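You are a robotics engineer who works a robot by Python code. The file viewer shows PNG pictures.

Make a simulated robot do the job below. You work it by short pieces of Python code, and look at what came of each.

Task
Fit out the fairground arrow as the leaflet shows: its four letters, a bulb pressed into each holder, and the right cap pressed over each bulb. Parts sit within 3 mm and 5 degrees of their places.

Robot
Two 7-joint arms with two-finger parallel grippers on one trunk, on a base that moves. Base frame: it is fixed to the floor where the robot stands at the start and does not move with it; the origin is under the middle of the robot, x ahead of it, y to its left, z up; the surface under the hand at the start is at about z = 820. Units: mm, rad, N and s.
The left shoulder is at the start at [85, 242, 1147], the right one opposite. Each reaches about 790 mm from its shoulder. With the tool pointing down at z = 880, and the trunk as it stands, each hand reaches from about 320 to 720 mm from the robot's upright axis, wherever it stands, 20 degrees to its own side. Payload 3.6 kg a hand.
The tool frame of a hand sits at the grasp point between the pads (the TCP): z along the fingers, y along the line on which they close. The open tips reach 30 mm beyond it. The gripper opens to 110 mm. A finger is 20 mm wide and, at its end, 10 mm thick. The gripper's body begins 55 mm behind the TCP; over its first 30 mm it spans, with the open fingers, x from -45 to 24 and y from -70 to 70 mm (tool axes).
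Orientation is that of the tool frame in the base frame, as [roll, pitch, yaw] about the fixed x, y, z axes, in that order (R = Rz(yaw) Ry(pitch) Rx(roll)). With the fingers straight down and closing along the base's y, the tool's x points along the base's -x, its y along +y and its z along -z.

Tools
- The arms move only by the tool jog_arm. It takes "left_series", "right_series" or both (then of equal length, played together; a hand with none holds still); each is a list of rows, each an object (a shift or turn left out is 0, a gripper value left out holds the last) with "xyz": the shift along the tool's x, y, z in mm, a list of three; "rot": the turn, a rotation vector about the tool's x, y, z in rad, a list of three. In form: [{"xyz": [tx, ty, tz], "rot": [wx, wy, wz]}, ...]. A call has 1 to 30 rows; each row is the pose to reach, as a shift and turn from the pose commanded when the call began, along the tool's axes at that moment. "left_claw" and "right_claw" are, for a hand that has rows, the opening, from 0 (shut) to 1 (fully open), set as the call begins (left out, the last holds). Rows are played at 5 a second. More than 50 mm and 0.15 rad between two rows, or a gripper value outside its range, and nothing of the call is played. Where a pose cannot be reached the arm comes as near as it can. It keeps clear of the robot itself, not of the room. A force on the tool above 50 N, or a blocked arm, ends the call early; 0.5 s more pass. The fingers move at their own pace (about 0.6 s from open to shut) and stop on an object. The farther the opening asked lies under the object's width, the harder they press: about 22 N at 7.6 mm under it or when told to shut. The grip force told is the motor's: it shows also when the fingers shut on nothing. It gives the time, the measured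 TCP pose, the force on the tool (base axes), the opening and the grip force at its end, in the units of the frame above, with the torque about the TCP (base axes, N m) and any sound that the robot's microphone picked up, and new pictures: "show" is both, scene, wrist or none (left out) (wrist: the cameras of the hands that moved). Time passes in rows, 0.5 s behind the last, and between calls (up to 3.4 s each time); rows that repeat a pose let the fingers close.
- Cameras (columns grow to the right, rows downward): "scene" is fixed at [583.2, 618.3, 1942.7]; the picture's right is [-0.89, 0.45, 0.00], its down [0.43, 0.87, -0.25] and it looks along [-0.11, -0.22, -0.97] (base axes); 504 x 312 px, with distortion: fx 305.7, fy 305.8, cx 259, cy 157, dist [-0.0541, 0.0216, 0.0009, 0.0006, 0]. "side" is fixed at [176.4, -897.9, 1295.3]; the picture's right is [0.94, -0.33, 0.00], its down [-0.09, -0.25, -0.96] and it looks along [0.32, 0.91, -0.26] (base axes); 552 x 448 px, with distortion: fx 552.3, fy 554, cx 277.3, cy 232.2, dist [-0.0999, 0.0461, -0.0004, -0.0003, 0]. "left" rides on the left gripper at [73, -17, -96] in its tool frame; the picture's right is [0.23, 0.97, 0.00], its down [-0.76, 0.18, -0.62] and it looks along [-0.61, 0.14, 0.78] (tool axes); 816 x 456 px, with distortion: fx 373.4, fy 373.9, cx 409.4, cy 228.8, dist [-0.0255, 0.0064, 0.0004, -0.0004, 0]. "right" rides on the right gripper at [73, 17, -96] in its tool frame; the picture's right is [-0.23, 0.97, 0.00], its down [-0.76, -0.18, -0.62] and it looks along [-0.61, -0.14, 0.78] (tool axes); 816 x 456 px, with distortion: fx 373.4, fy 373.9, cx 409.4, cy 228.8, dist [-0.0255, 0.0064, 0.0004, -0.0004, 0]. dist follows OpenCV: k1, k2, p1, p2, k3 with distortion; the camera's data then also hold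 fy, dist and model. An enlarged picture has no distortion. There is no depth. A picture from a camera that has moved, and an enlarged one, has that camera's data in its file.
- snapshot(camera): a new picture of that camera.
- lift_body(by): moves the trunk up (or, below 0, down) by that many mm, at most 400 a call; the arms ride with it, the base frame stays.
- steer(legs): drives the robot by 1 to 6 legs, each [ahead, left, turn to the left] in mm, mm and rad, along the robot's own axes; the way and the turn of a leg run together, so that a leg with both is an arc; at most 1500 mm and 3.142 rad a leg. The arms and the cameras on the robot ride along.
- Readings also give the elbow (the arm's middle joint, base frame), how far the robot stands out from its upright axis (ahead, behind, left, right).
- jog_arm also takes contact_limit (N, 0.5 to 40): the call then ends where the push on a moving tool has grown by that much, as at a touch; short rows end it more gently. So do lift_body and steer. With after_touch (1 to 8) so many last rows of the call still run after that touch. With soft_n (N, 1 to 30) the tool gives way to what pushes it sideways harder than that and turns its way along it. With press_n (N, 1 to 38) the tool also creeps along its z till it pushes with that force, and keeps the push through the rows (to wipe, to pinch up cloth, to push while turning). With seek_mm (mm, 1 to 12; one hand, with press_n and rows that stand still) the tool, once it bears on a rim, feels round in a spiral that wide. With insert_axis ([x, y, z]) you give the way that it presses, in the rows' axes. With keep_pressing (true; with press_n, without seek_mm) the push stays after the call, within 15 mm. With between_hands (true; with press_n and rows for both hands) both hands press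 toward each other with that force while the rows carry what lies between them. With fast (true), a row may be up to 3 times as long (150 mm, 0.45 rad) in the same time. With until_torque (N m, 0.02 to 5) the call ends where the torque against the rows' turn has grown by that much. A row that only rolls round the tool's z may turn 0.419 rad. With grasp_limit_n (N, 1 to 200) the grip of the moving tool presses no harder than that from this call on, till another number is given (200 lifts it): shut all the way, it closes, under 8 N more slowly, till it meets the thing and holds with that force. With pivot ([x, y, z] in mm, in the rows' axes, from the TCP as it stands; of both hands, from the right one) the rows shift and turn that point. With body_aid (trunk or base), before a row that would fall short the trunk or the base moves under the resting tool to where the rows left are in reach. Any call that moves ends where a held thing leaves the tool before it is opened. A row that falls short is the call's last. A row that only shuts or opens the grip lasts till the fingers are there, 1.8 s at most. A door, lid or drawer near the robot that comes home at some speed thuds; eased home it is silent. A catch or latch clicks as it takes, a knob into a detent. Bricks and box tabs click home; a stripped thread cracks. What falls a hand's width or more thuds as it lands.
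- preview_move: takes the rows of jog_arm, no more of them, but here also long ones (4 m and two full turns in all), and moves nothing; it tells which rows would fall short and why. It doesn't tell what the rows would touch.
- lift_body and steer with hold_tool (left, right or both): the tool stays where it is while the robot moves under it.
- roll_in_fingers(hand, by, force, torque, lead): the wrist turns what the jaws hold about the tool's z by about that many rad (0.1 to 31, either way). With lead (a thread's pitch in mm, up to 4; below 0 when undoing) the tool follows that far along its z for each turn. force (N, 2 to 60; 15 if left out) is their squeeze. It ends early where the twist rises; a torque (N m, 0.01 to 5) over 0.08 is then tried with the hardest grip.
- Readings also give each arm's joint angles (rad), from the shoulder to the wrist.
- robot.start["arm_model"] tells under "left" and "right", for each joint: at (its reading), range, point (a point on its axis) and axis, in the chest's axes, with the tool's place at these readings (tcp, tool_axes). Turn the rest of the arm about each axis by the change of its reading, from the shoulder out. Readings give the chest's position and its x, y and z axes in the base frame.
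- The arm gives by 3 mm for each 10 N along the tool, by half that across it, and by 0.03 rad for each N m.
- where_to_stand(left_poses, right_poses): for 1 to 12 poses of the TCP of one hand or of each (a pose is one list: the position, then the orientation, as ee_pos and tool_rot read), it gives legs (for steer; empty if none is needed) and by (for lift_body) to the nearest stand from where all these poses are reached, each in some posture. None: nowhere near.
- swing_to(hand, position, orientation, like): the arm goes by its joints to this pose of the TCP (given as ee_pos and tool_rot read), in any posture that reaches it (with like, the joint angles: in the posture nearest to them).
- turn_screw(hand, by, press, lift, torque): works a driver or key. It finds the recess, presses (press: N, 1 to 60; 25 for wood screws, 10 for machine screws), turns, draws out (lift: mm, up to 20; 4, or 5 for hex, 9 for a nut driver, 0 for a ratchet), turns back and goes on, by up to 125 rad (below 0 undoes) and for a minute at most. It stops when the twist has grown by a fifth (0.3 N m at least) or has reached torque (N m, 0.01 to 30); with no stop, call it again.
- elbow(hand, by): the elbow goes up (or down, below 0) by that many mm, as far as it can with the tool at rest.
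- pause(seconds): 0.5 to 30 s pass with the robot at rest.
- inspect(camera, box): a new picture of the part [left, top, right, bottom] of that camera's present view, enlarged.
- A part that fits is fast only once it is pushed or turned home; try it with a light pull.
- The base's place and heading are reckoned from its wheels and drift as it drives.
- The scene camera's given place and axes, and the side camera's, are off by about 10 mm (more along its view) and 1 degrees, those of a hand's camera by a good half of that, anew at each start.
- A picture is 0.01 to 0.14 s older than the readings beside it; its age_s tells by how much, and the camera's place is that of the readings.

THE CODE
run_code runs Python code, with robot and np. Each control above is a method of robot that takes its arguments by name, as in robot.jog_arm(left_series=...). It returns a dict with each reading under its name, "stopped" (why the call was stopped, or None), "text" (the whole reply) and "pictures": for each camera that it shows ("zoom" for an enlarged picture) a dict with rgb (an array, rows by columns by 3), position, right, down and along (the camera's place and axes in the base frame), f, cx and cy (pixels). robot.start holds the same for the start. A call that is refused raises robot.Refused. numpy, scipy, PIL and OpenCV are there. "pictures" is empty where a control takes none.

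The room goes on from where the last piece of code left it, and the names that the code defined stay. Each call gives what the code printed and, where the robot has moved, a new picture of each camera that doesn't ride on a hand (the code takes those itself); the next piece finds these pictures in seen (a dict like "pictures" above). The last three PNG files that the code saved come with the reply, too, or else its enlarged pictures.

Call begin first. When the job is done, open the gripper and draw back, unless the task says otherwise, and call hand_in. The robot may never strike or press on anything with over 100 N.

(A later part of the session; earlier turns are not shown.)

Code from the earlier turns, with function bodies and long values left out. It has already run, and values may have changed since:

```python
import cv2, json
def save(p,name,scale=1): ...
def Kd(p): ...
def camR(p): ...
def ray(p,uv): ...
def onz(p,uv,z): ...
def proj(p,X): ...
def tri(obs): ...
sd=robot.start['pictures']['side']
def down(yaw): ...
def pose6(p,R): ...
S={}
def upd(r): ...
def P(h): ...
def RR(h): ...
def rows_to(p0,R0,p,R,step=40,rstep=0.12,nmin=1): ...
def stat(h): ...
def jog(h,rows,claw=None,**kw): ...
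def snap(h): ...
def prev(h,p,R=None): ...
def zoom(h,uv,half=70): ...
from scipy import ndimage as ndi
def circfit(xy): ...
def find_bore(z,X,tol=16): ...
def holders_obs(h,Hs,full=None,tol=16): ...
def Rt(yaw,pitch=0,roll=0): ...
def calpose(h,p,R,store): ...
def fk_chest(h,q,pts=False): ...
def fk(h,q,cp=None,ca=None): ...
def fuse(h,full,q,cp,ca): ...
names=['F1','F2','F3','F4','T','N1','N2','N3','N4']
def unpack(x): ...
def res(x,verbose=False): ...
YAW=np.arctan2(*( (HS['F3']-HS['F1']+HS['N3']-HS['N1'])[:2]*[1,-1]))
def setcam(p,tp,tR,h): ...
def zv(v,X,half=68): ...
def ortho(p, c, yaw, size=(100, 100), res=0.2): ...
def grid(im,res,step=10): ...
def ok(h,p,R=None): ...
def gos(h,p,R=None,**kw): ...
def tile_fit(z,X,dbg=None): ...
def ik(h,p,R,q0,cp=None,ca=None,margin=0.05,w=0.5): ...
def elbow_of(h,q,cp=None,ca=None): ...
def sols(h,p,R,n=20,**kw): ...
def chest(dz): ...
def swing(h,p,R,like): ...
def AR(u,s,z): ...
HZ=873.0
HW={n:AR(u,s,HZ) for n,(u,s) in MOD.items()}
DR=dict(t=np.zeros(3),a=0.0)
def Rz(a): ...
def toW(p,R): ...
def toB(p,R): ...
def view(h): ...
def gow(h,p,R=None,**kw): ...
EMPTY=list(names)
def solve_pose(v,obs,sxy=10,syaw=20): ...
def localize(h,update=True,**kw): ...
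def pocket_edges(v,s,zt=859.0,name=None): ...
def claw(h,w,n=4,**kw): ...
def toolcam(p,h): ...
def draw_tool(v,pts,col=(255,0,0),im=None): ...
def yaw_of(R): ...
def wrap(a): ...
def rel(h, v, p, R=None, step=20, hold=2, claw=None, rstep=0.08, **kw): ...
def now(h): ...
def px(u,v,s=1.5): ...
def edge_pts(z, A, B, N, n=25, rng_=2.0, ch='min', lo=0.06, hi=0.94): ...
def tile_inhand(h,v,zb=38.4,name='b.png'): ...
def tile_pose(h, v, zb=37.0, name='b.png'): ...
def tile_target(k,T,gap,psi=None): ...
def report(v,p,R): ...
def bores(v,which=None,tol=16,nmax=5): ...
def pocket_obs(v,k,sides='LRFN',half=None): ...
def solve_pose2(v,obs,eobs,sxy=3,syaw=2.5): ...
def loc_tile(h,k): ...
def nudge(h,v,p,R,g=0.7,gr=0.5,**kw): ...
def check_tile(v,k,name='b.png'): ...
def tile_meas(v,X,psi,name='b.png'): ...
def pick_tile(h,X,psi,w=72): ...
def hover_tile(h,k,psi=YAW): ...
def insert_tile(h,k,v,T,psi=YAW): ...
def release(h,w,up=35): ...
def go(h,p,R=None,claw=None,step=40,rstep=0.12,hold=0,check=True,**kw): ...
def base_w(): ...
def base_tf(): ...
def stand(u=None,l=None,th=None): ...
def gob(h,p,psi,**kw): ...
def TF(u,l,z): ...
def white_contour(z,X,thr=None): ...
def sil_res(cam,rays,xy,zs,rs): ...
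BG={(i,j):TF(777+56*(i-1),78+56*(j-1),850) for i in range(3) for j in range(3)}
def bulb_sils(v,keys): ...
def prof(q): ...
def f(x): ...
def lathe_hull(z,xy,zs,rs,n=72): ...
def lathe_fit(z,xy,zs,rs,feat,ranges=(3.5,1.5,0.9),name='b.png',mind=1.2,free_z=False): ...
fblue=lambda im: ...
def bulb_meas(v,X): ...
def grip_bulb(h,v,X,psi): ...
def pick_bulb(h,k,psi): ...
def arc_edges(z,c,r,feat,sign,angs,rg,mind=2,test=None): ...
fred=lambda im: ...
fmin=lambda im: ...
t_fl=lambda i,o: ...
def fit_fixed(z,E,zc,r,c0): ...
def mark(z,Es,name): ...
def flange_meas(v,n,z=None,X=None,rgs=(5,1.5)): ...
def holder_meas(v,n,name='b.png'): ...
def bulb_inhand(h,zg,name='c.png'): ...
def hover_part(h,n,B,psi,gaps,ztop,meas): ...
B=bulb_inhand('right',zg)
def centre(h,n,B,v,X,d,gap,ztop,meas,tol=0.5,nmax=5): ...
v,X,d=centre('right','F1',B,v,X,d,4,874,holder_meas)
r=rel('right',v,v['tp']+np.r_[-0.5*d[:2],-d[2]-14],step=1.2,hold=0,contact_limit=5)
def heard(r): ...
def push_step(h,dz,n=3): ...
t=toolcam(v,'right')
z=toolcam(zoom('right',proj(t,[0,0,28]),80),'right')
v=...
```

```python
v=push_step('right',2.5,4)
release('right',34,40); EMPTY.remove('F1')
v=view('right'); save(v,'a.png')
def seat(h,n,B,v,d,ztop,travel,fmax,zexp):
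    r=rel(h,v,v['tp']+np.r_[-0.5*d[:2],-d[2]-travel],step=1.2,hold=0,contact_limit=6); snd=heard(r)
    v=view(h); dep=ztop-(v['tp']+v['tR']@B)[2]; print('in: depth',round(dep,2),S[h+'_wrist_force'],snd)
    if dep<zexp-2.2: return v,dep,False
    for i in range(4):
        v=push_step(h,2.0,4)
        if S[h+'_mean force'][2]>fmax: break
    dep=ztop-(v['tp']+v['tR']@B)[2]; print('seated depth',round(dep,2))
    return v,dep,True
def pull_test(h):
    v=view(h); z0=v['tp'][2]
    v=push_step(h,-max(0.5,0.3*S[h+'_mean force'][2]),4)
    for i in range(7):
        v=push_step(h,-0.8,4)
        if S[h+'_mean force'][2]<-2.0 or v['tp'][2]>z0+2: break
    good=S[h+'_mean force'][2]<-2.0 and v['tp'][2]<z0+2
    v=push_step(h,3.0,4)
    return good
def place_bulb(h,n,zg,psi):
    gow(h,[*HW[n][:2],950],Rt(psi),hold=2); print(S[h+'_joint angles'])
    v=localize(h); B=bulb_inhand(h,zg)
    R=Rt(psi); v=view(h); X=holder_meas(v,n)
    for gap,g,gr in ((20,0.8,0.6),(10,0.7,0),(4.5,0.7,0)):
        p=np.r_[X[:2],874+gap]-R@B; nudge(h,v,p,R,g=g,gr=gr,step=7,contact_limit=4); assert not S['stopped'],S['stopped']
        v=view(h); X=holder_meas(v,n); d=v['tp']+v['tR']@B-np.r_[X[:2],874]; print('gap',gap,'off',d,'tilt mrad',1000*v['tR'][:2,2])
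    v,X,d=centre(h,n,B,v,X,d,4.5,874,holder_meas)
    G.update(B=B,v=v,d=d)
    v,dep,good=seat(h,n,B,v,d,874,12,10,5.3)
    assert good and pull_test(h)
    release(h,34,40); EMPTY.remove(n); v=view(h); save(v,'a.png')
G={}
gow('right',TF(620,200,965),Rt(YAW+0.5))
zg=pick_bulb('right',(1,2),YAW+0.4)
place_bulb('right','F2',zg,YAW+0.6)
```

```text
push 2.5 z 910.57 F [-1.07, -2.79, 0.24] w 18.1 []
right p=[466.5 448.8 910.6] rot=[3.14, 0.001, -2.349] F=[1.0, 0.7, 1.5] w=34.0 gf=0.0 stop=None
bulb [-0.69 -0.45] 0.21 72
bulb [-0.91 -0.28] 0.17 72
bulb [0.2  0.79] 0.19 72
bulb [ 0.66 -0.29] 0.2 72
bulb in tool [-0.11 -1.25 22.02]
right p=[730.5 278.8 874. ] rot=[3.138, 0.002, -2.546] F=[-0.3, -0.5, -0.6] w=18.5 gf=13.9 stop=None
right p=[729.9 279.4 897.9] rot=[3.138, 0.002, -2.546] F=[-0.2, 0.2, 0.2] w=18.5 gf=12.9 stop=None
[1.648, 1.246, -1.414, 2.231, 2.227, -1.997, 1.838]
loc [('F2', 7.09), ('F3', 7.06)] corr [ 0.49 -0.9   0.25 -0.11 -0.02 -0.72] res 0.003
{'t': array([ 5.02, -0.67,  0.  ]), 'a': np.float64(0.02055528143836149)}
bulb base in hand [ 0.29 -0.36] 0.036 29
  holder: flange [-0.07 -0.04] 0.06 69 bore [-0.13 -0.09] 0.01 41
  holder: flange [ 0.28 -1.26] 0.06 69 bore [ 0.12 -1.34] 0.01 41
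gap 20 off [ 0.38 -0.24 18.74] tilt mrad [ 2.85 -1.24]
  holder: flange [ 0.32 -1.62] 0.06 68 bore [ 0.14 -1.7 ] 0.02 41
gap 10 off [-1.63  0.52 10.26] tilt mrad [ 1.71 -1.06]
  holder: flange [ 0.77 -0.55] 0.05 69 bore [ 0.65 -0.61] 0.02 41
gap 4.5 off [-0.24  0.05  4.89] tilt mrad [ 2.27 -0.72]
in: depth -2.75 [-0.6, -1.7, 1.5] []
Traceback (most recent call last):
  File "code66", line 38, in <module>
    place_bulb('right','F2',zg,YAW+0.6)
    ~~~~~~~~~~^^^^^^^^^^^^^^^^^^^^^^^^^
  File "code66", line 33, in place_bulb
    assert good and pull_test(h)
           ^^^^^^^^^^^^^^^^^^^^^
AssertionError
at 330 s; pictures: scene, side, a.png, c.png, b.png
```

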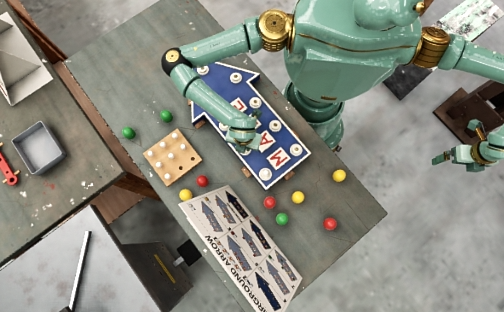

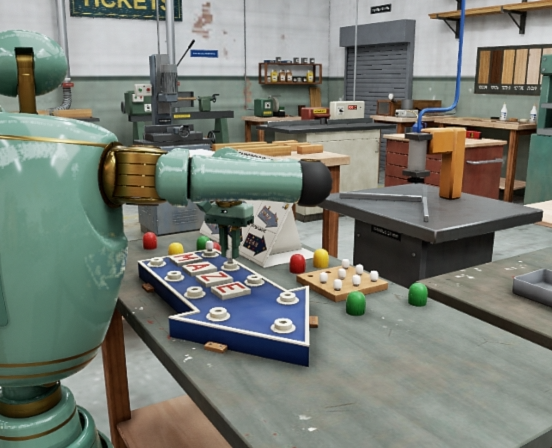

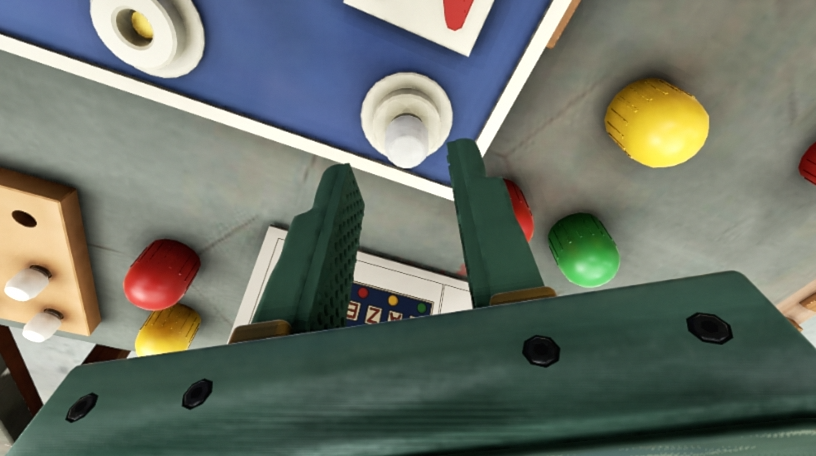

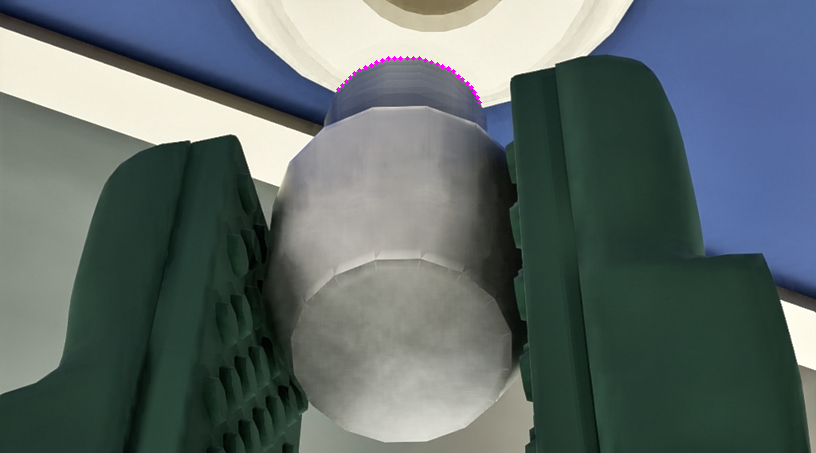

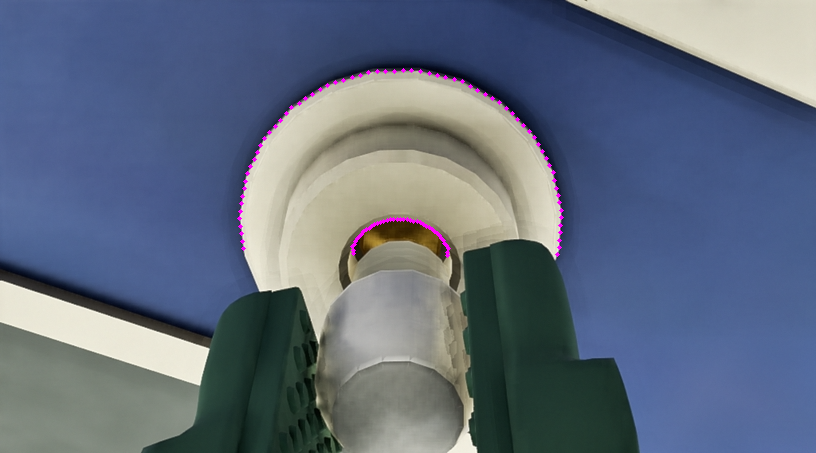

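```python
B=G['B']; v=view('right'); X=holder_meas(v,'F2'); d=v['tp']+v['tR']@B-np.r_[X[:2],874]; print(d,stat('right'))
B2=bulb_inhand('right',zg); print(B,B2)
```

```text
holder: flange [ 0.6  -0.72] 0.05 68 bore [ 0.44 -0.81] 0.03 41
[-0.22  0.5   2.75] right p=[489.9 331.2 919. ] rot=[-3.138, -0.001, -2.353] F=[-0.6, -1.7, 1.5] w=18.5 gf=13.3 stop=stopped in row 6 (right hand): the force on the tool changed by as much as was asked; the commanded pose now lies on the row's line, as far along as the tool got
bulb base in hand [ 0.34 -0.33] 0.029 31
[ 0.29 -0.36 41.89] [ 0.34 -0.33 41.89]
at 330 s; pictures: b.png, c.png
```

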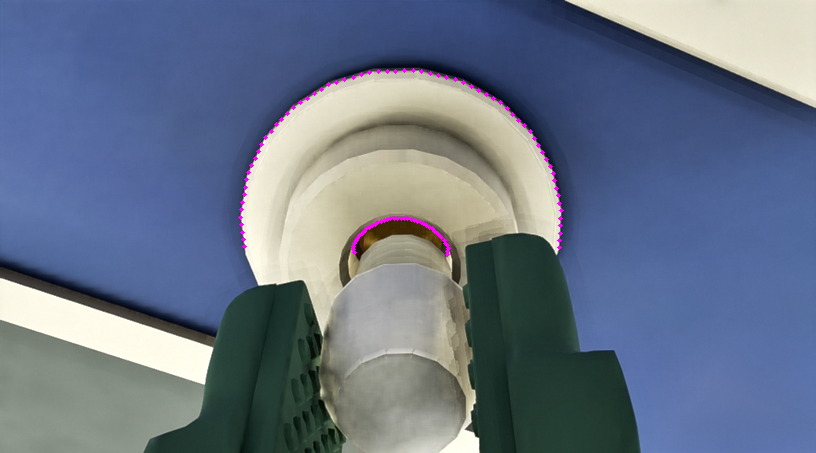

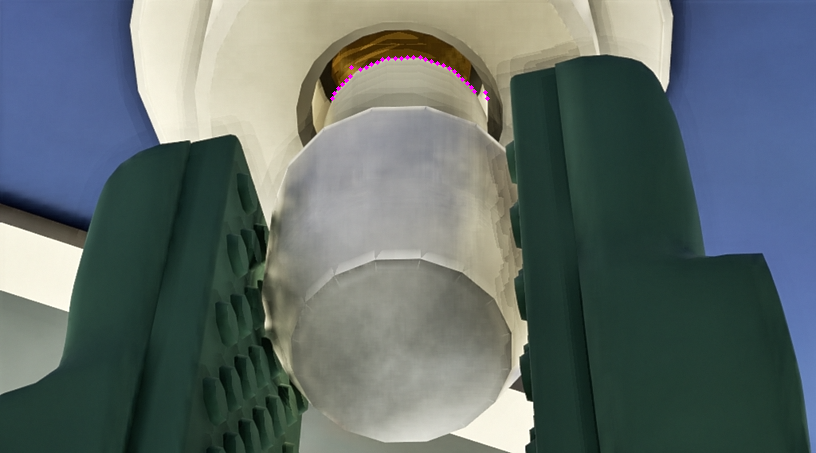

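```python
def bulb_inhand(h,zg,name='c.png'):
    zb=44.7+(zg-874); t=toolcam(snap(h),h); z=toolcam(zoom(h,proj(t,[0,0,zb-16]),80),h); a0=np.arctan2(*z['position'][1::-1]); best=None
    for sign in (1,-1):
        c=np.array([-1.0,-0.6])
        for rg in (2.4,0.8):
            E=arc_edges(z,np.r_[c,zb],6.6,fred,sign,a0+np.linspace(-1.1,1.1,31),rg,mind=1.5)
            if len(E)<15: e=9; break
            c,e=fit_fixed(z,E,zb,6.6,c)
        if best is None or e<best[1]: best=(c,e,E)
    c,e,E=best; mark(z,[E],name); print('bulb base in hand',c,round(e,3),len(E)); assert e<0.15
    return np.r_[c,zb]
B=bulb_inhand('right',zg)
rel('right',v,v['tp']+[0,0,2],step=3)
v=view('right'); X=holder_meas(v,'F2'); d=v['tp']+v['tR']@B-np.r_[X[:2],874]; print(d)
v,X,d=centre('right','F2',B,v,X,d,2.2,874,holder_meas)
v,dep,good=seat('right','F2',B,v,d,874,12,10,8)
if good and pull_test('right'):
    release('right',34,40); EMPTY.remove('F2')
v=view('right'); save(v,'a.png')
```

```text
bulb base in hand [-0.98 -0.67] 0.042 31
  holder: flange [ 0.69 -0.35] 0.06 68 bore [ 0.54 -0.44] 0.01 41
[1.12 1.75 1.64]
  holder: flange [ 0.53 -0.56] 0.09 69 bore [ 0.49 -0.58] 0.02 41
centre: off [0.46 0.59 2.58]
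  holder: flange [ 0.22 -0.74] 0.06 68 bore [ 0.11 -0.76] 0.05 41
centre: off [ 0.17 -0.05  0.76]
in: depth 7.45 [-0.3, -0.9, 1.4] ['heard: snap']
push 2.0 z 911.22 F [1.01, 0.14, 6.62] w 18.5 []
push 2.0 z 911.24 F [1.56, 0.34, 11.72] w 18.5 []
seated depth 7.35
push -3.516 z 911.58 F [1.82, -2.77, 6.69] w 18.5 []
push -0.8 z 911.6 F [1.75, -2.92, 3.6] w 18.5 []
push -0.8 z 911.01 F [-0.2, -1.57, 1.29] w 18.5 []
push -0.8 z 911.01 F [0.32, 1.36, -4.49] w 18.5 []
push 3.0 z 911.08 F [-0.15, -1.13, 3.2] w 18.5 []
right p=[488.9 330.4 908.1] rot=[-3.138, 0.0, -2.353] F=[0.4, 0.0, 0.0] w=34.5 gf=0.0 stop=None
at 344 s; pictures: scene, side, c.png, b.png, a.png
```

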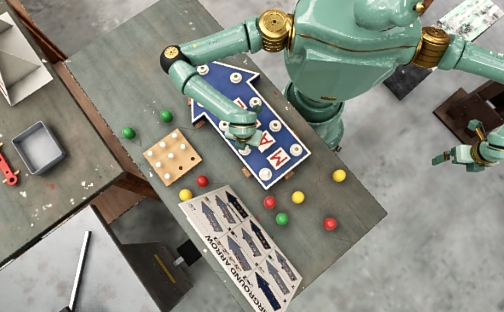

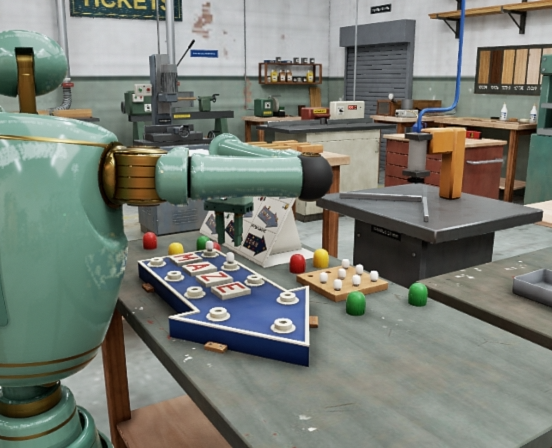

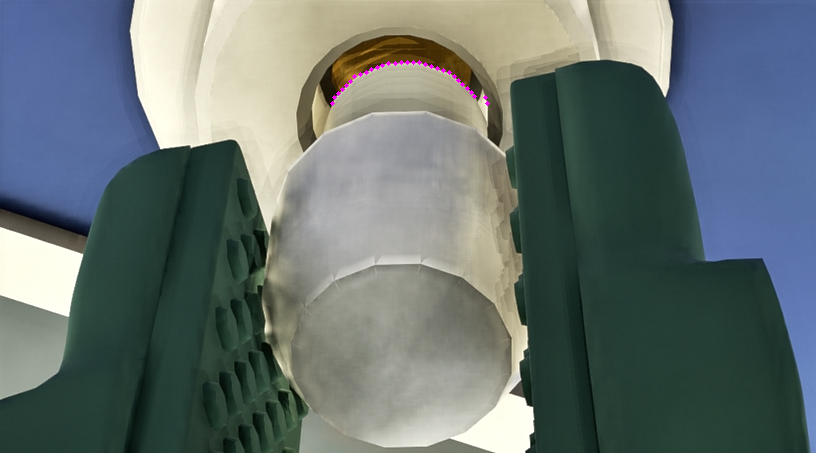

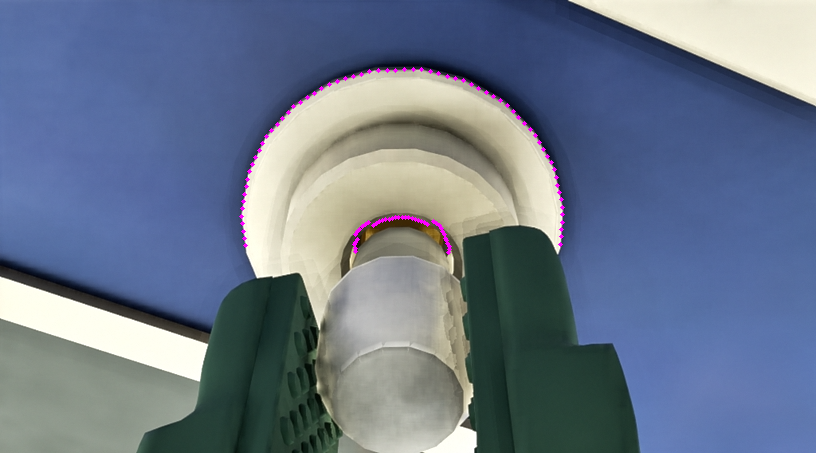

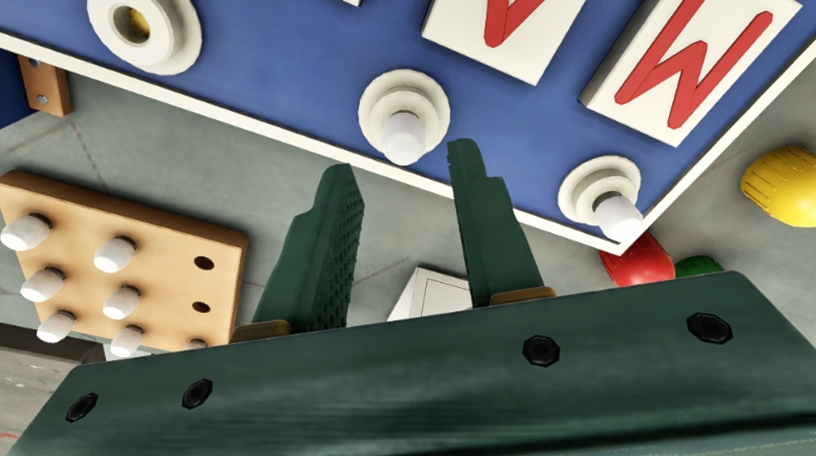

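```python
def pull_test(h):
    v=view(h); z0=v['tp'][2]; log=[]
    def st(dz):
        jog(h,[dict(xyz=[0,0,float(dz)])]*4); log.append((round(S[h+'_ee_pos'][2],1),round(S[h+'_mean force'][2],1)))
    st(-max(0.5,0.3*S[h+'_mean force'][2]))
    for i in range(8):
        st(-0.8)
        if S[h+'_mean force'][2]<-2.0 or S[h+'_ee_pos'][2]>z0+2.5: break
    good=S[h+'_mean force'][2]<-2.0 and S[h+'_ee_pos'][2]<z0+2.5
    st(2.0); print('pull',good,log)
    return good
def coarse_flange(v,n,rg=22):
    X=HW[n]; res=0.5; s=2*(rg+28); im=ortho(v,[X[0],X[1],861.8],0,(s,s),res).astype(np.float32)
    blue=((im[...,2]>im[...,0]+8)&(im[...,2]>im[...,1]+4)).astype(np.float32); white=((im.min(2)>90)&(im.max(2)-im.min(2)<0.25*im.max(2))).astype(np.float32)
    k=np.arange(-54,55)*res; rr=np.hypot(*np.meshgrid(k,k)); ki=((rr>19.5)&(rr<22.5)).astype(np.float32); ko=((rr>23.3)&(rr<26.5)).astype(np.float32)
    sc_=cv2.filter2D(white-blue,-1,ki/ki.sum())+cv2.filter2D(blue-white,-1,ko/ko.sum()); m=56; sub=sc_[m:-m,m:-m]
    i,j=np.unravel_index(np.argmax(sub),sub.shape); c=(im.shape[0]-1)/2
    return np.array([X[0]-(i+m-c)*res,X[1]-(j+m-c)*res,HZ]),sub.max()
def localize(h,update=True,nmax=4,save_=None):
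    v=view(h); obs=[]; used=[]
    for n in sorted(names,key=lambda n:np.linalg.norm(HW[n]-v['position'])):
        X=HW[n]
        if (X-v['position'])@v['along']<40 or np.linalg.norm((X-v['position'])[:2])>1.15*(v['position'][2]-862): continue
        uv=proj(v,X-[0,0,11])
        if not(25<uv[0]<791 and 25<uv[1]<300): continue
        Xc,s=coarse_flange(v,n)
        if s<0.9: continue
        c,e,E,z=flange_meas(v,n,X=Xc,rgs=(2.5,1.2))
        if c is None or e>0.13 or len(E)<30: continue
        y=camR(z).T@(np.r_[c,861.8]-z['position']); obs.append((np.r_[X[:2],861.8],y[:2]/y[2])); used.append((n,len(E)))
        if len(obs)>=nmax: break
    if not obs: print('no holders seen'); return v
    w,d,e=solve_pose(v,obs,*((20,30 if len(obs)>1 else 3) if update else (3,2.5)))
    print('loc',used,'corr',d,'res',round(e,3))
    if update:
        DR['a']+=d[5]/1000; DR['t']=np.r_[(w['tp']-Rz(DR['a'])@v['bp'])[:2],0]
    return w
def pick_bulb(h,k,psi):
    X=BG[k].copy(); claw(h,40,1)
    gow(h,[X[0],X[1],945],Rt(psi),hold=2); v=view(h)
    im=ortho(v,X,0,(70,70),0.5).astype(np.float32); m=(((im[...,0]-im[...,2])/(im[...,0]+10)<0.2)&(im.min(2)>130)).astype(np.float32)
    k_=np.arange(-20,21)*0.5; ker=(np.hypot(*np.meshgrid(k_,k_))<10).astype(np.float32); sc_=cv2.filter2D(m,-1,ker/ker.sum())[25:-25,25:-25]
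    i,j=np.unravel_index(np.argmax(ndi.gaussian_filter(sc_,2)),sc_.shape); X=X+[-(i+25-69.5)*0.5,-(j+25-69.5)*0.5,0]; print('coarse',X-BG[k],sc_.max()); assert sc_.max()>0.6
    X=bulb_meas(v,X); fw=1.0*np.array([np.cos(psi),np.sin(psi),0])
    nudge(h,v,np.r_[X[:2],902]+fw,Rt(psi),g=0.9,step=12); v=view(h); X=bulb_meas(v,X)
    nudge(h,v,np.r_[X[:2],884]+fw,Rt(psi),g=0.7,gr=0,step=6,contact_limit=4); assert not S['stopped']; v=view(h); X=bulb_meas(v,X)
    for i in range(3):
        nudge(h,v,np.r_[X[:2],874]+fw,Rt(psi),g=0.7,gr=0,step=5,contact_limit=4); assert not S['stopped']; v=view(h); X=bulb_meas(v,X); d=v['tR'].T@(X+fw-v['tp']); print('bulb in tool',d)
        if abs(d[0])<1.5 and abs(d[1]+0.3)<1.0 and abs(v['tp'][2]-874)<1.5: break
    claw(h,0,6,grasp_limit_n=15); assert 15<S[h+'_grip_width']<21
    v=view(h); zg=v['tp'][2]
    r=rel(h,v,v['tp']+[0,0,20],step=3,hold=0,contact_limit=10); print(stat(h)); assert not S['stopped']
    gow(h,[X[0],X[1],965],hold=1); return zg
def place_bulb(h,n,zg,psi):
    gow(h,[*HW[n][:2],965],Rt(psi),hold=2); print(S[h+'_joint angles'])
    v=localize(h); 
    R=Rt(psi); X=holder_meas(v,n); B=np.array([0,-0.6,44.7])
    for gap,g,gr in ((28,0.9,0.6),(12,0.7,0),(4,0.7,0)):
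        p=np.r_[X[:2],874+gap]-R@B; nudge(h,v,p,R,g=g,gr=gr,step=7,contact_limit=4); assert not S['stopped'],S['stopped']
        if gap==28: B=bulb_inhand(h,zg)
        v=view(h); X=holder_meas(v,n); d=v['tp']+v['tR']@B-np.r_[X[:2],874]; print('gap',gap,'off',d,'tilt mrad',1000*v['tR'][:2,2])
    v,X,d=centre(h,n,B,v,X,d,3.5,874,holder_meas)
    G.update(B=B,v=v,d=d)
    v,dep,good=seat(h,n,B,v,d,874,12,10,8)
    assert good and pull_test(h)
    release(h,34,55); EMPTY.remove(n); v=view(h); save(v,'a.png')
def to_place(th):
    gob('right',[470,-330,985],-0.3); stand(None,None,th)
def to_pick():
    gob('right',[470,-330,985],-0.3); stand(None,None,0.785)
gow('right',TF(620,200,975),Rt(YAW+0.5))
zg=pick_bulb('right',(2,2),YAW+0.4)
to_place(0.25)
place_bulb('right','F3',zg,YAW+0.3)
```

```text
coarse [ 0.75 -1.25  0.  ] 0.99437755
bulb [-1.3  -0.24] 0.19 72
bulb [0.15 0.53] 0.21 72
bulb [-0.81 -1.4 ] 0.15 72
bulb [0.81 0.35] 0.21 72
bulb in tool [-1.27  0.65 21.58]
right p=[783.8 288.3 892.3] rot=[-3.141, 0.0, -2.552] F=[-1.1, 0.5, 0.3] w=18.3 gf=13.6 stop=None
base (u,l,th) [ 48.98 155.93   0.24] [520.0, 323.0, 605.0, 581.0]
[1.724, 0.717, -1.452, 1.943, 2.258, -2.053, 1.854]
loc [('F3', 69), ('F2', 69), ('F4', 69)] corr [ 0.13 -2.37  0.03  0.27  0.1  -8.29] res 0.05
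  holder: flange [-0.06 -0.02] 0.06 69 bore [-0.14 -0.02] 0.02 41
bulb base in hand [-1.49 -0.69] 0.037 31
  holder: flange [-0.33  0.15] 0.06 69 bore [-0.44  0.14] 0.01 41
gap 28 off [ 1.74  0.95 29.37] tilt mrad [-1.97 -0.21]
  holder: flange [-0.03 -0.52] 0.06 69 bore [-0.15 -0.55] 0.02 41
gap 12 off [ 0.17  0.68 12.67] tilt mrad [-2.53  0.51]
  holder: flange [-0.56 -0.37] 0.04 66 bore [-0.71 -0.39] 0.03 33
gap 4 off [-0.07  2.07  3.14] tilt mrad [-2.42  0.45]
  holder: flange [ 0.09 -0.26] 0.06 66 bore [-0.05 -0.35] 0.08 32
centre: off [-0.19  0.95  2.09]
  holder: flange [-0.34 -0.4 ] 0.06 69 bore [-0.48 -0.46] 0.04 40
centre: off [ 0.63 -0.18  1.53]
  holder: flange [-0.01  0.29] 0.06 67 bore [-0.1   0.21] 0.06 39
centre: off [0.08 0.45 2.19]
in: depth 8.08 [-1.8, 1.7, 1.3] ['heard: snap']
push 2.0 z 909.81 F [-1.09, 2.87, 6.26] w 18.2 []
push 2.0 z 909.72 F [-1.8, 1.65, 10.62] w 18.2 []
seated depth 8.14
pull True [(909.6, 5.6), (909.6, 0.6), (909.6, -1.1), (909.6, -3.1), (909.6, 1.4)]
right p=[510.9 216.5 909.7] rot=[3.137, 0.0, -2.643] F=[0.9, -0.3, -0.6] w=34.1 gf=0.1 stop=None
at 381 s; pictures: scene, side, c.png, b.png, a.png
```

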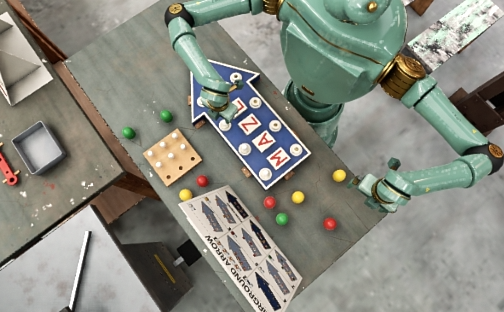

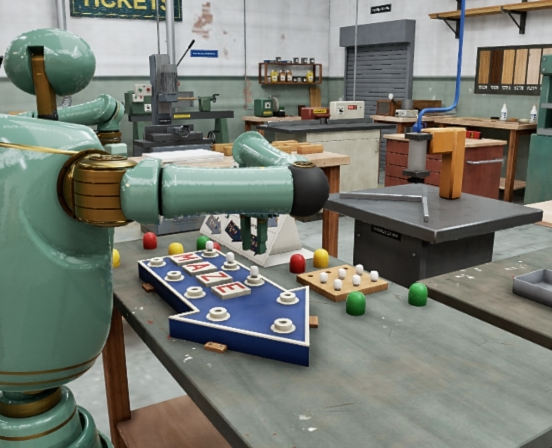

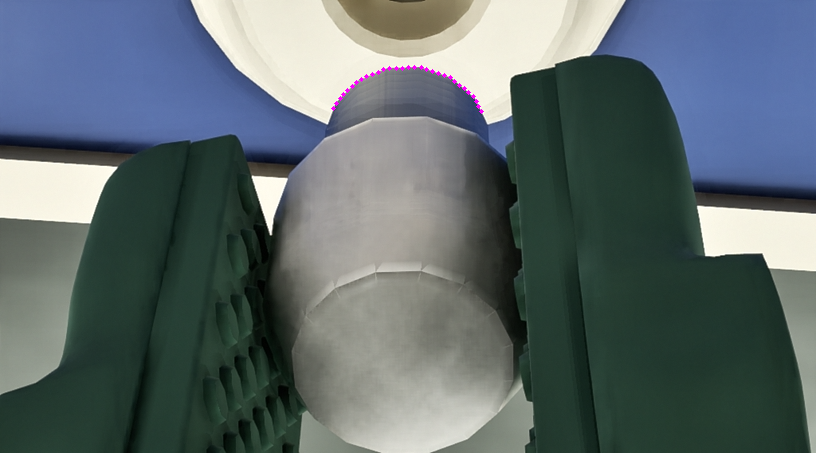

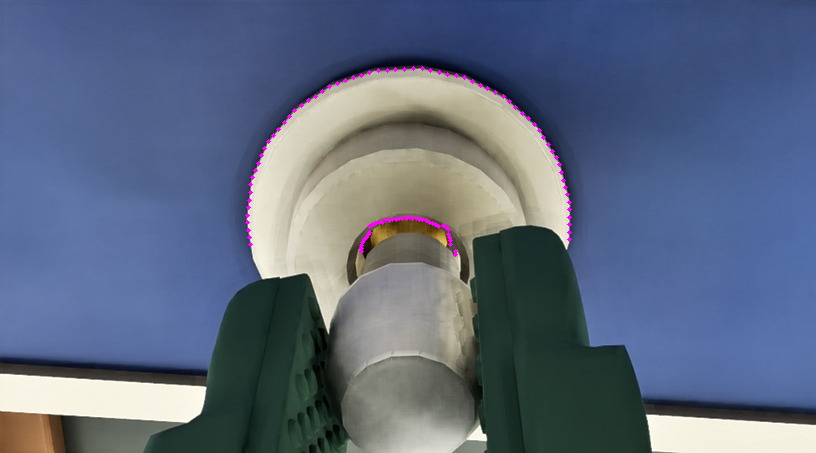

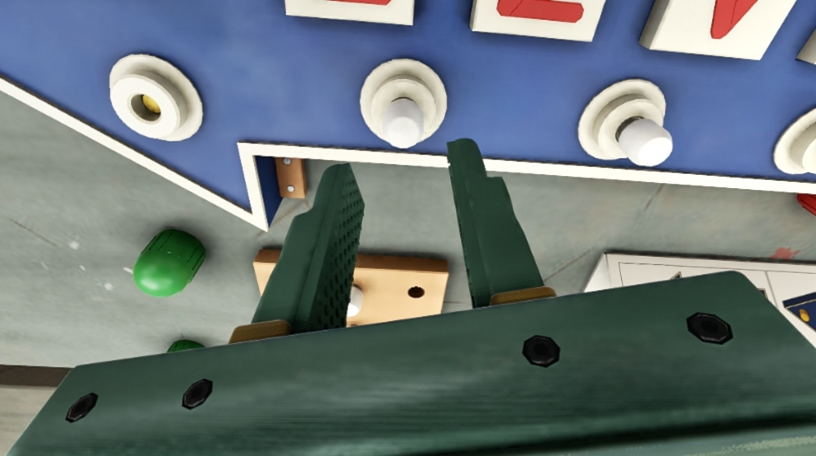

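```python
zg=pick_bulb('right',(0,1),YAW+0.1)
place_bulb('right','F4',zg,YAW+0.3)
```

```text
coarse [-0.75 -0.25  0.  ] 0.9967872
bulb [-0.96  0.21] 0.19 72
bulb [0.47 0.39] 0.2 72
bulb [-0.54 -0.27] 0.15 70
bulb [ 1.17 -0.6 ] 0.19 71
bulb in tool [ 0.78  0.05 21.42]
right p=[687.2 217.7 894.9] rot=[-3.141, 0.0, -2.841] F=[0.6, -0.5, -0.8] w=18.3 gf=12.8 stop=None
[1.663, 1.094, -1.374, 2.035, 2.285, -2.084, 1.578]
loc [('F4', 69), ('F3', 69)] corr [ 0.15 -0.1   0.33  0.2   0.06  0.57] res 0.005
  holder: flange [-0.05 -0.02] 0.06 69 bore [-0.08 -0.01] 0.01 41
bulb base in hand [-0.25 -0.85] 0.083 31
  holder: flange [-0.51  0.36] 0.02 69 bore [-0.59  0.35] 0.02 41
gap 28 off [-1.73 -1.45 26.03] tilt mrad [-2.89 -2.65]
  holder: flange [0.08 0.24] 0.06 69 bore [0.06 0.22] 0.02 41
gap 12 off [-1.62  0.42 12.99] tilt mrad [-1.91 -0.47]
  holder: flange [-0.38 -0.07] 0.06 67 bore [-1.16  0.03] 0.09 27
gap 4 off [0.13 0.77 2.14] tilt mrad [-2.9 -2. ]
  holder: flange [0.12 0.21] 0.06 68 bore [-0.55 -0.13] 0.12 38
centre: off [-0.78 -0.27  3.41]
  holder: flange [0.07 0.26] 0.06 68 bore [-0.58 -0.15] 0.1 38
centre: off [0.29 0.39 2.86]
in: depth 1.33 [2.3, 0.8, 0.3] []
Traceback (most recent call last):
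  File "code70", line 3, in <module>
    place_bulb('right','F4',zg,YAW+0.3)
    ~~~~~~~~~~^^^^^^^^^^^^^^^^^^^^^^^^^
  File "code69", line 66, in place_bulb
    assert good and pull_test(h)
           ^^^^^^^^^^^^^^^^^^^^^
AssertionError
at 401 s; pictures: scene, side, c.png, b.png
```

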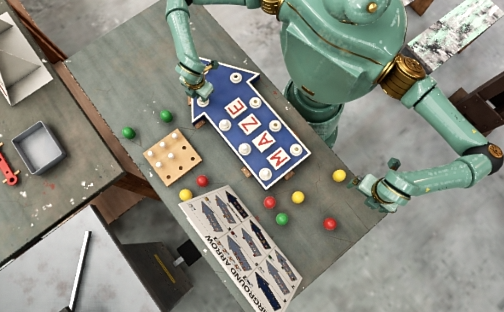

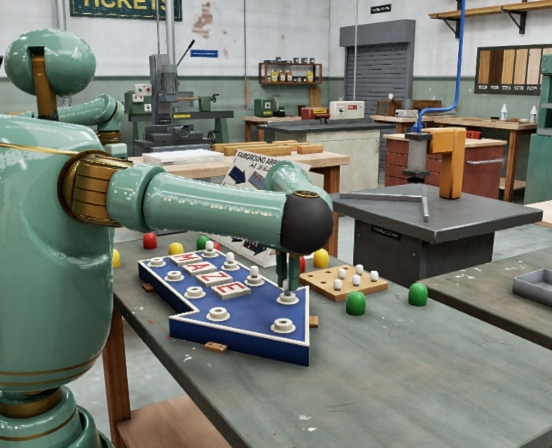

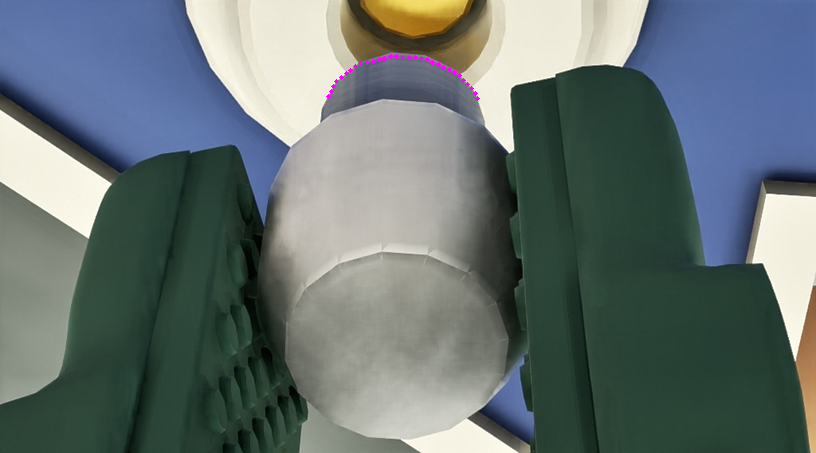

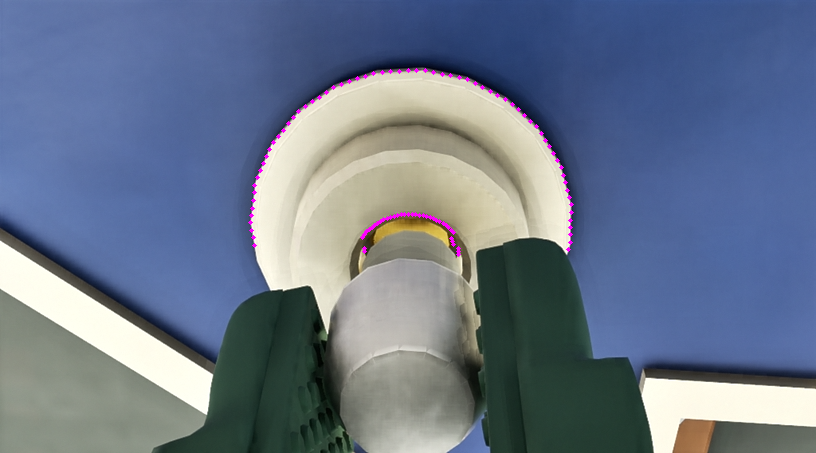

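```python
def holder_meas(v,n,name='b.png'):
    X=HW[n]; c,e,E,z=flange_meas(v,n); mark(z,[E],name); assert e<0.15 and len(E)>35,(e,len(E))
    u=(z['position']-X)[:2]; c=c+0.12*u/np.linalg.norm(u)
    return np.r_[c,HZ]
def seat(h,n,B,v,d,ztop,travel,fmax,zexp):
    for att in range(3):
        r=rel(h,v,v['tp']+np.r_[-0.6*d[:2],-d[2]-travel],step=1.2,hold=0,contact_limit=6); snd=heard(r)
        v=view(h); X=holder_meas(v,n); d=v['tp']+v['tR']@B-np.r_[X[:2],ztop]; dep=-d[2]; print('in: off',d,S[h+'_wrist_force'],snd)
        if dep>zexp-2.2: break
        if dep<0.5 or np.linalg.norm(d[:2])>1.2:
            rel(h,v,v['tp']+np.r_[-0.5*d[:2],1.5-d[2]],step=3); v=view(h); X=holder_meas(v,n); d=v['tp']+v['tR']@B-np.r_[X[:2],ztop]
            v,X,d=centre(h,n,B,v,X,d,2,ztop,holder_meas)
    else: return v,dep,False
    for i in range(4):
        v=push_step(h,2.0,4)
        if S[h+'_mean force'][2]>fmax: break
    dep=ztop-(v['tp']+v['tR']@B)[2]; print('seated depth',round(dep,2))
    return v,dep,True
B=G['B']; v=view('right'); X=holder_meas(v,'F4'); d=v['tp']+v['tR']@B-np.r_[X[:2],874]; print(d)
v,dep,good=seat('right','F4',B,v,d,874,12,10,8)
if good and pull_test('right'):
    release('right',34,55); EMPTY.remove('F4')
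v=view('right'); save(v,'a.png')
```

```text
[ 0.54 -0.23 -1.33]
in: off [ 1.16  0.31 -9.16] [2.3, 1.2, 1.5] ['heard: snap']
push 2.0 z 910.28 F [4.51, 2.96, 3.47] w 18.3 []
push 2.0 z 910.34 F [2.91, -0.05, 8.13] w 18.3 []
push 2.0 z 909.57 F [2.37, -1.17, 12.81] w 18.3 []
seated depth 9.68
pull True [(909.5, 3.0), (909.5, 3.3), (909.5, 1.0), (909.5, 1.5), (909.5, -1.2), (909.5, -3.9), (909.5, 0.5)]
right p=[544.2  91.3 909. ] rot=[-3.14, 0.003, -2.644] F=[-0.4, 0.0, -0.2] w=34.4 gf=0.1 stop=None
at 415 s; pictures: scene, side, b.png, a.png
```

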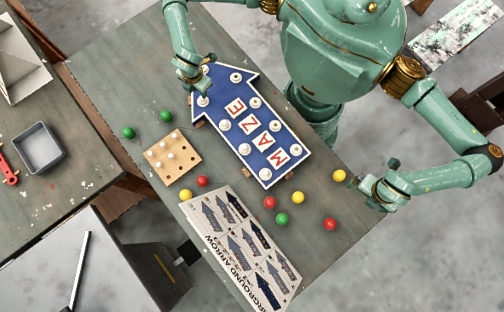

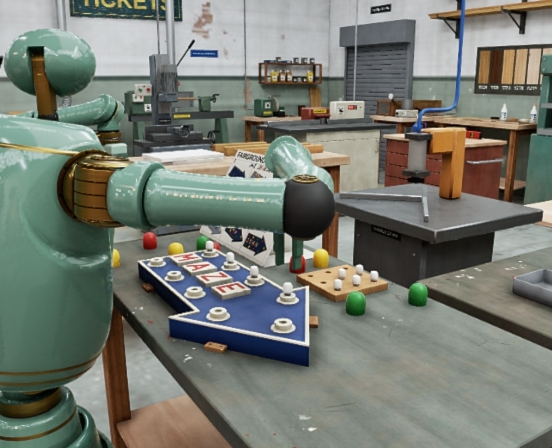

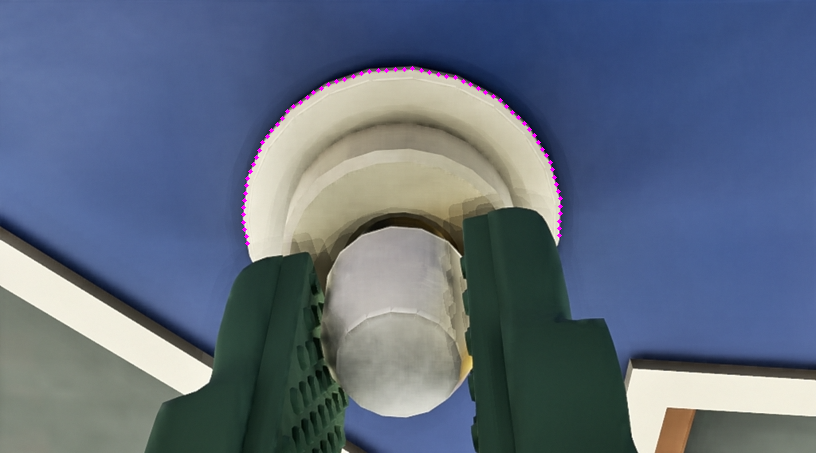

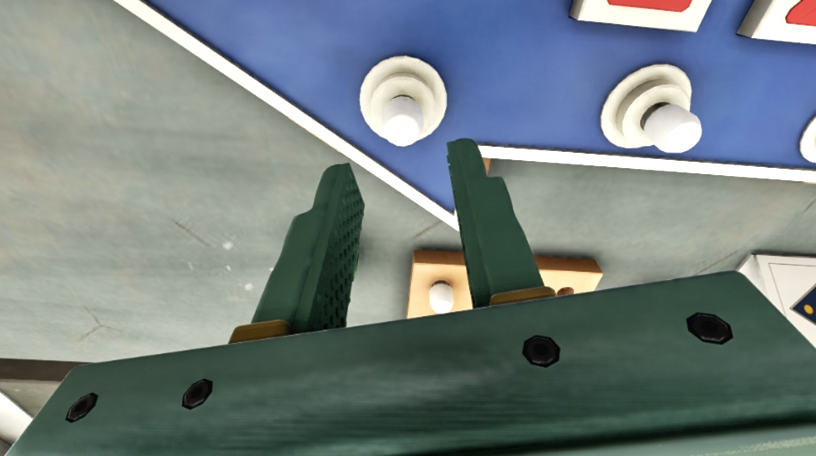

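```python
zg=pick_bulb('right',(0,0),YAW+0.1)
gow('right',TF(600,-80,975),Rt(YAW+0.3))
place_bulb('right','T',zg,YAW+0.5)
```

```text
coarse [-1.25  0.75  0.  ] 0.9967872
bulb [-0.79  0.02] 0.18 72
bulb [ 0.01 -0.35] 0.22 72
bulb [-0.27 -0.5 ] 0.14 72
bulb [0.62 0.09] 0.17 70
bulb in tool [ 0.38 -0.03 22.65]
right p=[697.1 165.2 892.2] rot=[3.142, -0.006, -2.844] F=[-0.9, 0.0, 0.0] w=18.4 gf=12.8 stop=None
[1.583, 1.569, -1.299, 2.316, 2.292, -2.0, 1.143]
loc [('T', 69), ('F4', 57)] corr [-0.03  0.1  -0.26 -0.21  0.09  0.25] res 0.005
bulb base in hand [-0.58 -0.65] 0.087 31
gap 28 off [-0.79 -0.58 26.95] tilt mrad [2.04 2.04]
gap 12 off [-0.73 -1.94 11.34] tilt mrad [2.55 2.04]
gap 4 off [ 0.53 -0.9   6.38] tilt mrad [2.17 2.92]
centre: off [-0.04  0.2   2.57]
in: off [ 0.54  0.42 -7.62] [2.7, -1.4, 1.8] ['heard: snap']
push 2.0 z 911.85 F [5.29, -1.05, 7.23] w 18.4 []
push 2.0 z 911.81 F [5.39, -1.66, 9.32] w 18.4 []
push 2.0 z 911.22 F [4.31, -1.69, 14.09] w 18.4 []
seated depth 8.12
pull True [(911.2, 3.2), (911.2, 0.3), (911.2, -1.8), (911.2, -4.5), (911.2, 0.9)]
right p=[486.5 -33.3 910.7] rot=[-3.138, 0.006, -2.443] F=[-0.1, 0.3, 0.4] w=34.2 gf=0.0 stop=None
at 446 s; pictures: scene, side, c.png, b.png, a.png
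```

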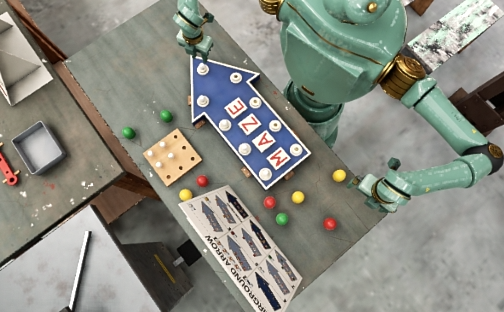

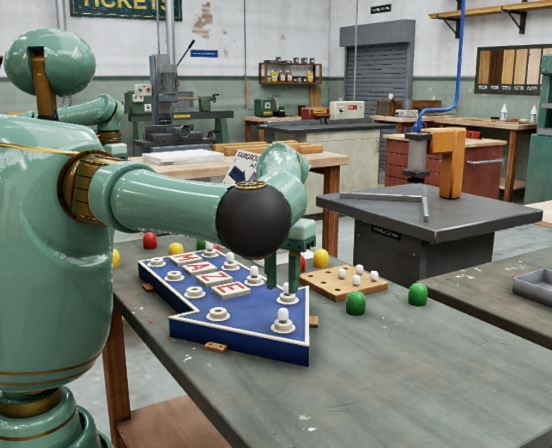

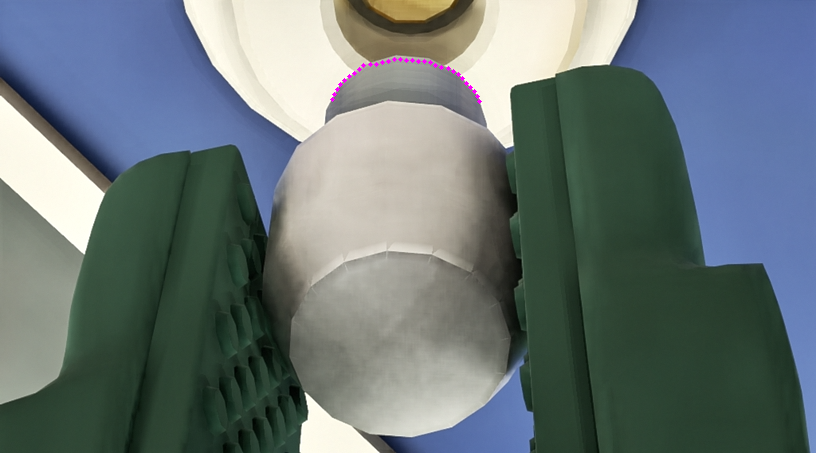

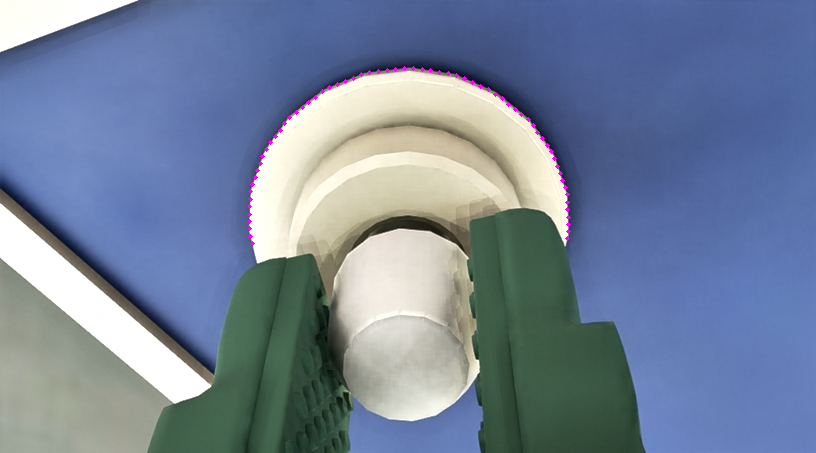

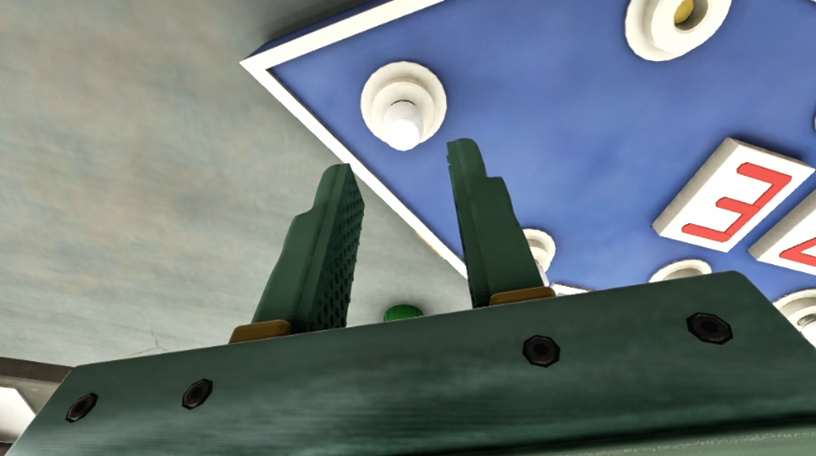

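```python
def bulb_cycle(k,n,th,psi):
    to_pick()
    gow('right',TF(600,90,985),Rt(YAW+1.6),hold=2); localize('right')
    zg=pick_bulb('right',k,YAW+0.4); G['zg']=zg
    to_place(th)
    place_bulb('right',n,zg,psi)
gow('right',TF(560,-90,985),Rt(YAW+0.2))
bulb_cycle((1,1),'N1',0.3,YAW+0.7)
```

```text
base (u,l,th) [ 52.29 159.58   0.78] [520.0, 318.0, 604.0, 583.0]
loc [('F3', 69), ('N3', 43)] corr [ 0.15  2.03 -0.18  0.03 -0.2   6.65] res 0.003
coarse [ 0.75 -0.75  0.  ] 0.9919679
bulb [-1.38  0.14] 0.2 72
bulb [ 0.01 -0.75] 0.21 72
bulb [-0.28  0.64] 0.14 72
bulb [ 0.61 -0.41] 0.18 72
bulb in tool [-0.41  0.07 22.34]
right p=[741.4 225.3 892.8] rot=[-3.133, 0.001, -2.549] F=[0.0, 0.3, 0.0] w=18.4 gf=12.8 stop=None
base (u,l,th) [ 50.46 152.56   0.32] [520.0, 322.0, 605.0, 583.0]
[1.686, 0.007, -1.428, 1.717, 2.251, -2.136, 2.058]
loc [('N1', 69)] corr [ 1.63 -0.84  0.   -0.   -0.   -0.  ] res 0.0
bulb base in hand [-0.88 -0.62] 0.029 31
gap 28 off [ 1.15  1.89 28.87] tilt mrad [2.06 4.74]
gap 12 off [-1.13  1.63 11.87] tilt mrad [1.33 4.95]
gap 4 off [0.32 0.14 4.46] tilt mrad [1.04 3.64]
in: off [ 0.19  0.19 -7.33] [0.1, -1.0, 2.0] ['heard: snap']
push 2.0 z 911.3 F [0.32, 0.77, 6.31] w 18.3 []
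push 2.0 z 911.28 F [0.4, 0.12, 10.98] w 18.3 []
seated depth 7.81
pull True [(911.6, 3.5), (911.6, 1.6), (911.6, -0.7), (911.6, -1.3), (911.6, -4.2), (911.6, -0.3)]
right p=[321.4 423.6 911.6] rot=[3.139, 0.005, -2.251] F=[-0.3, 0.1, -0.3] w=34.4 gf=0.1 stop=None
at 490 s; pictures: scene, side, c.png, b.png, a.png
```

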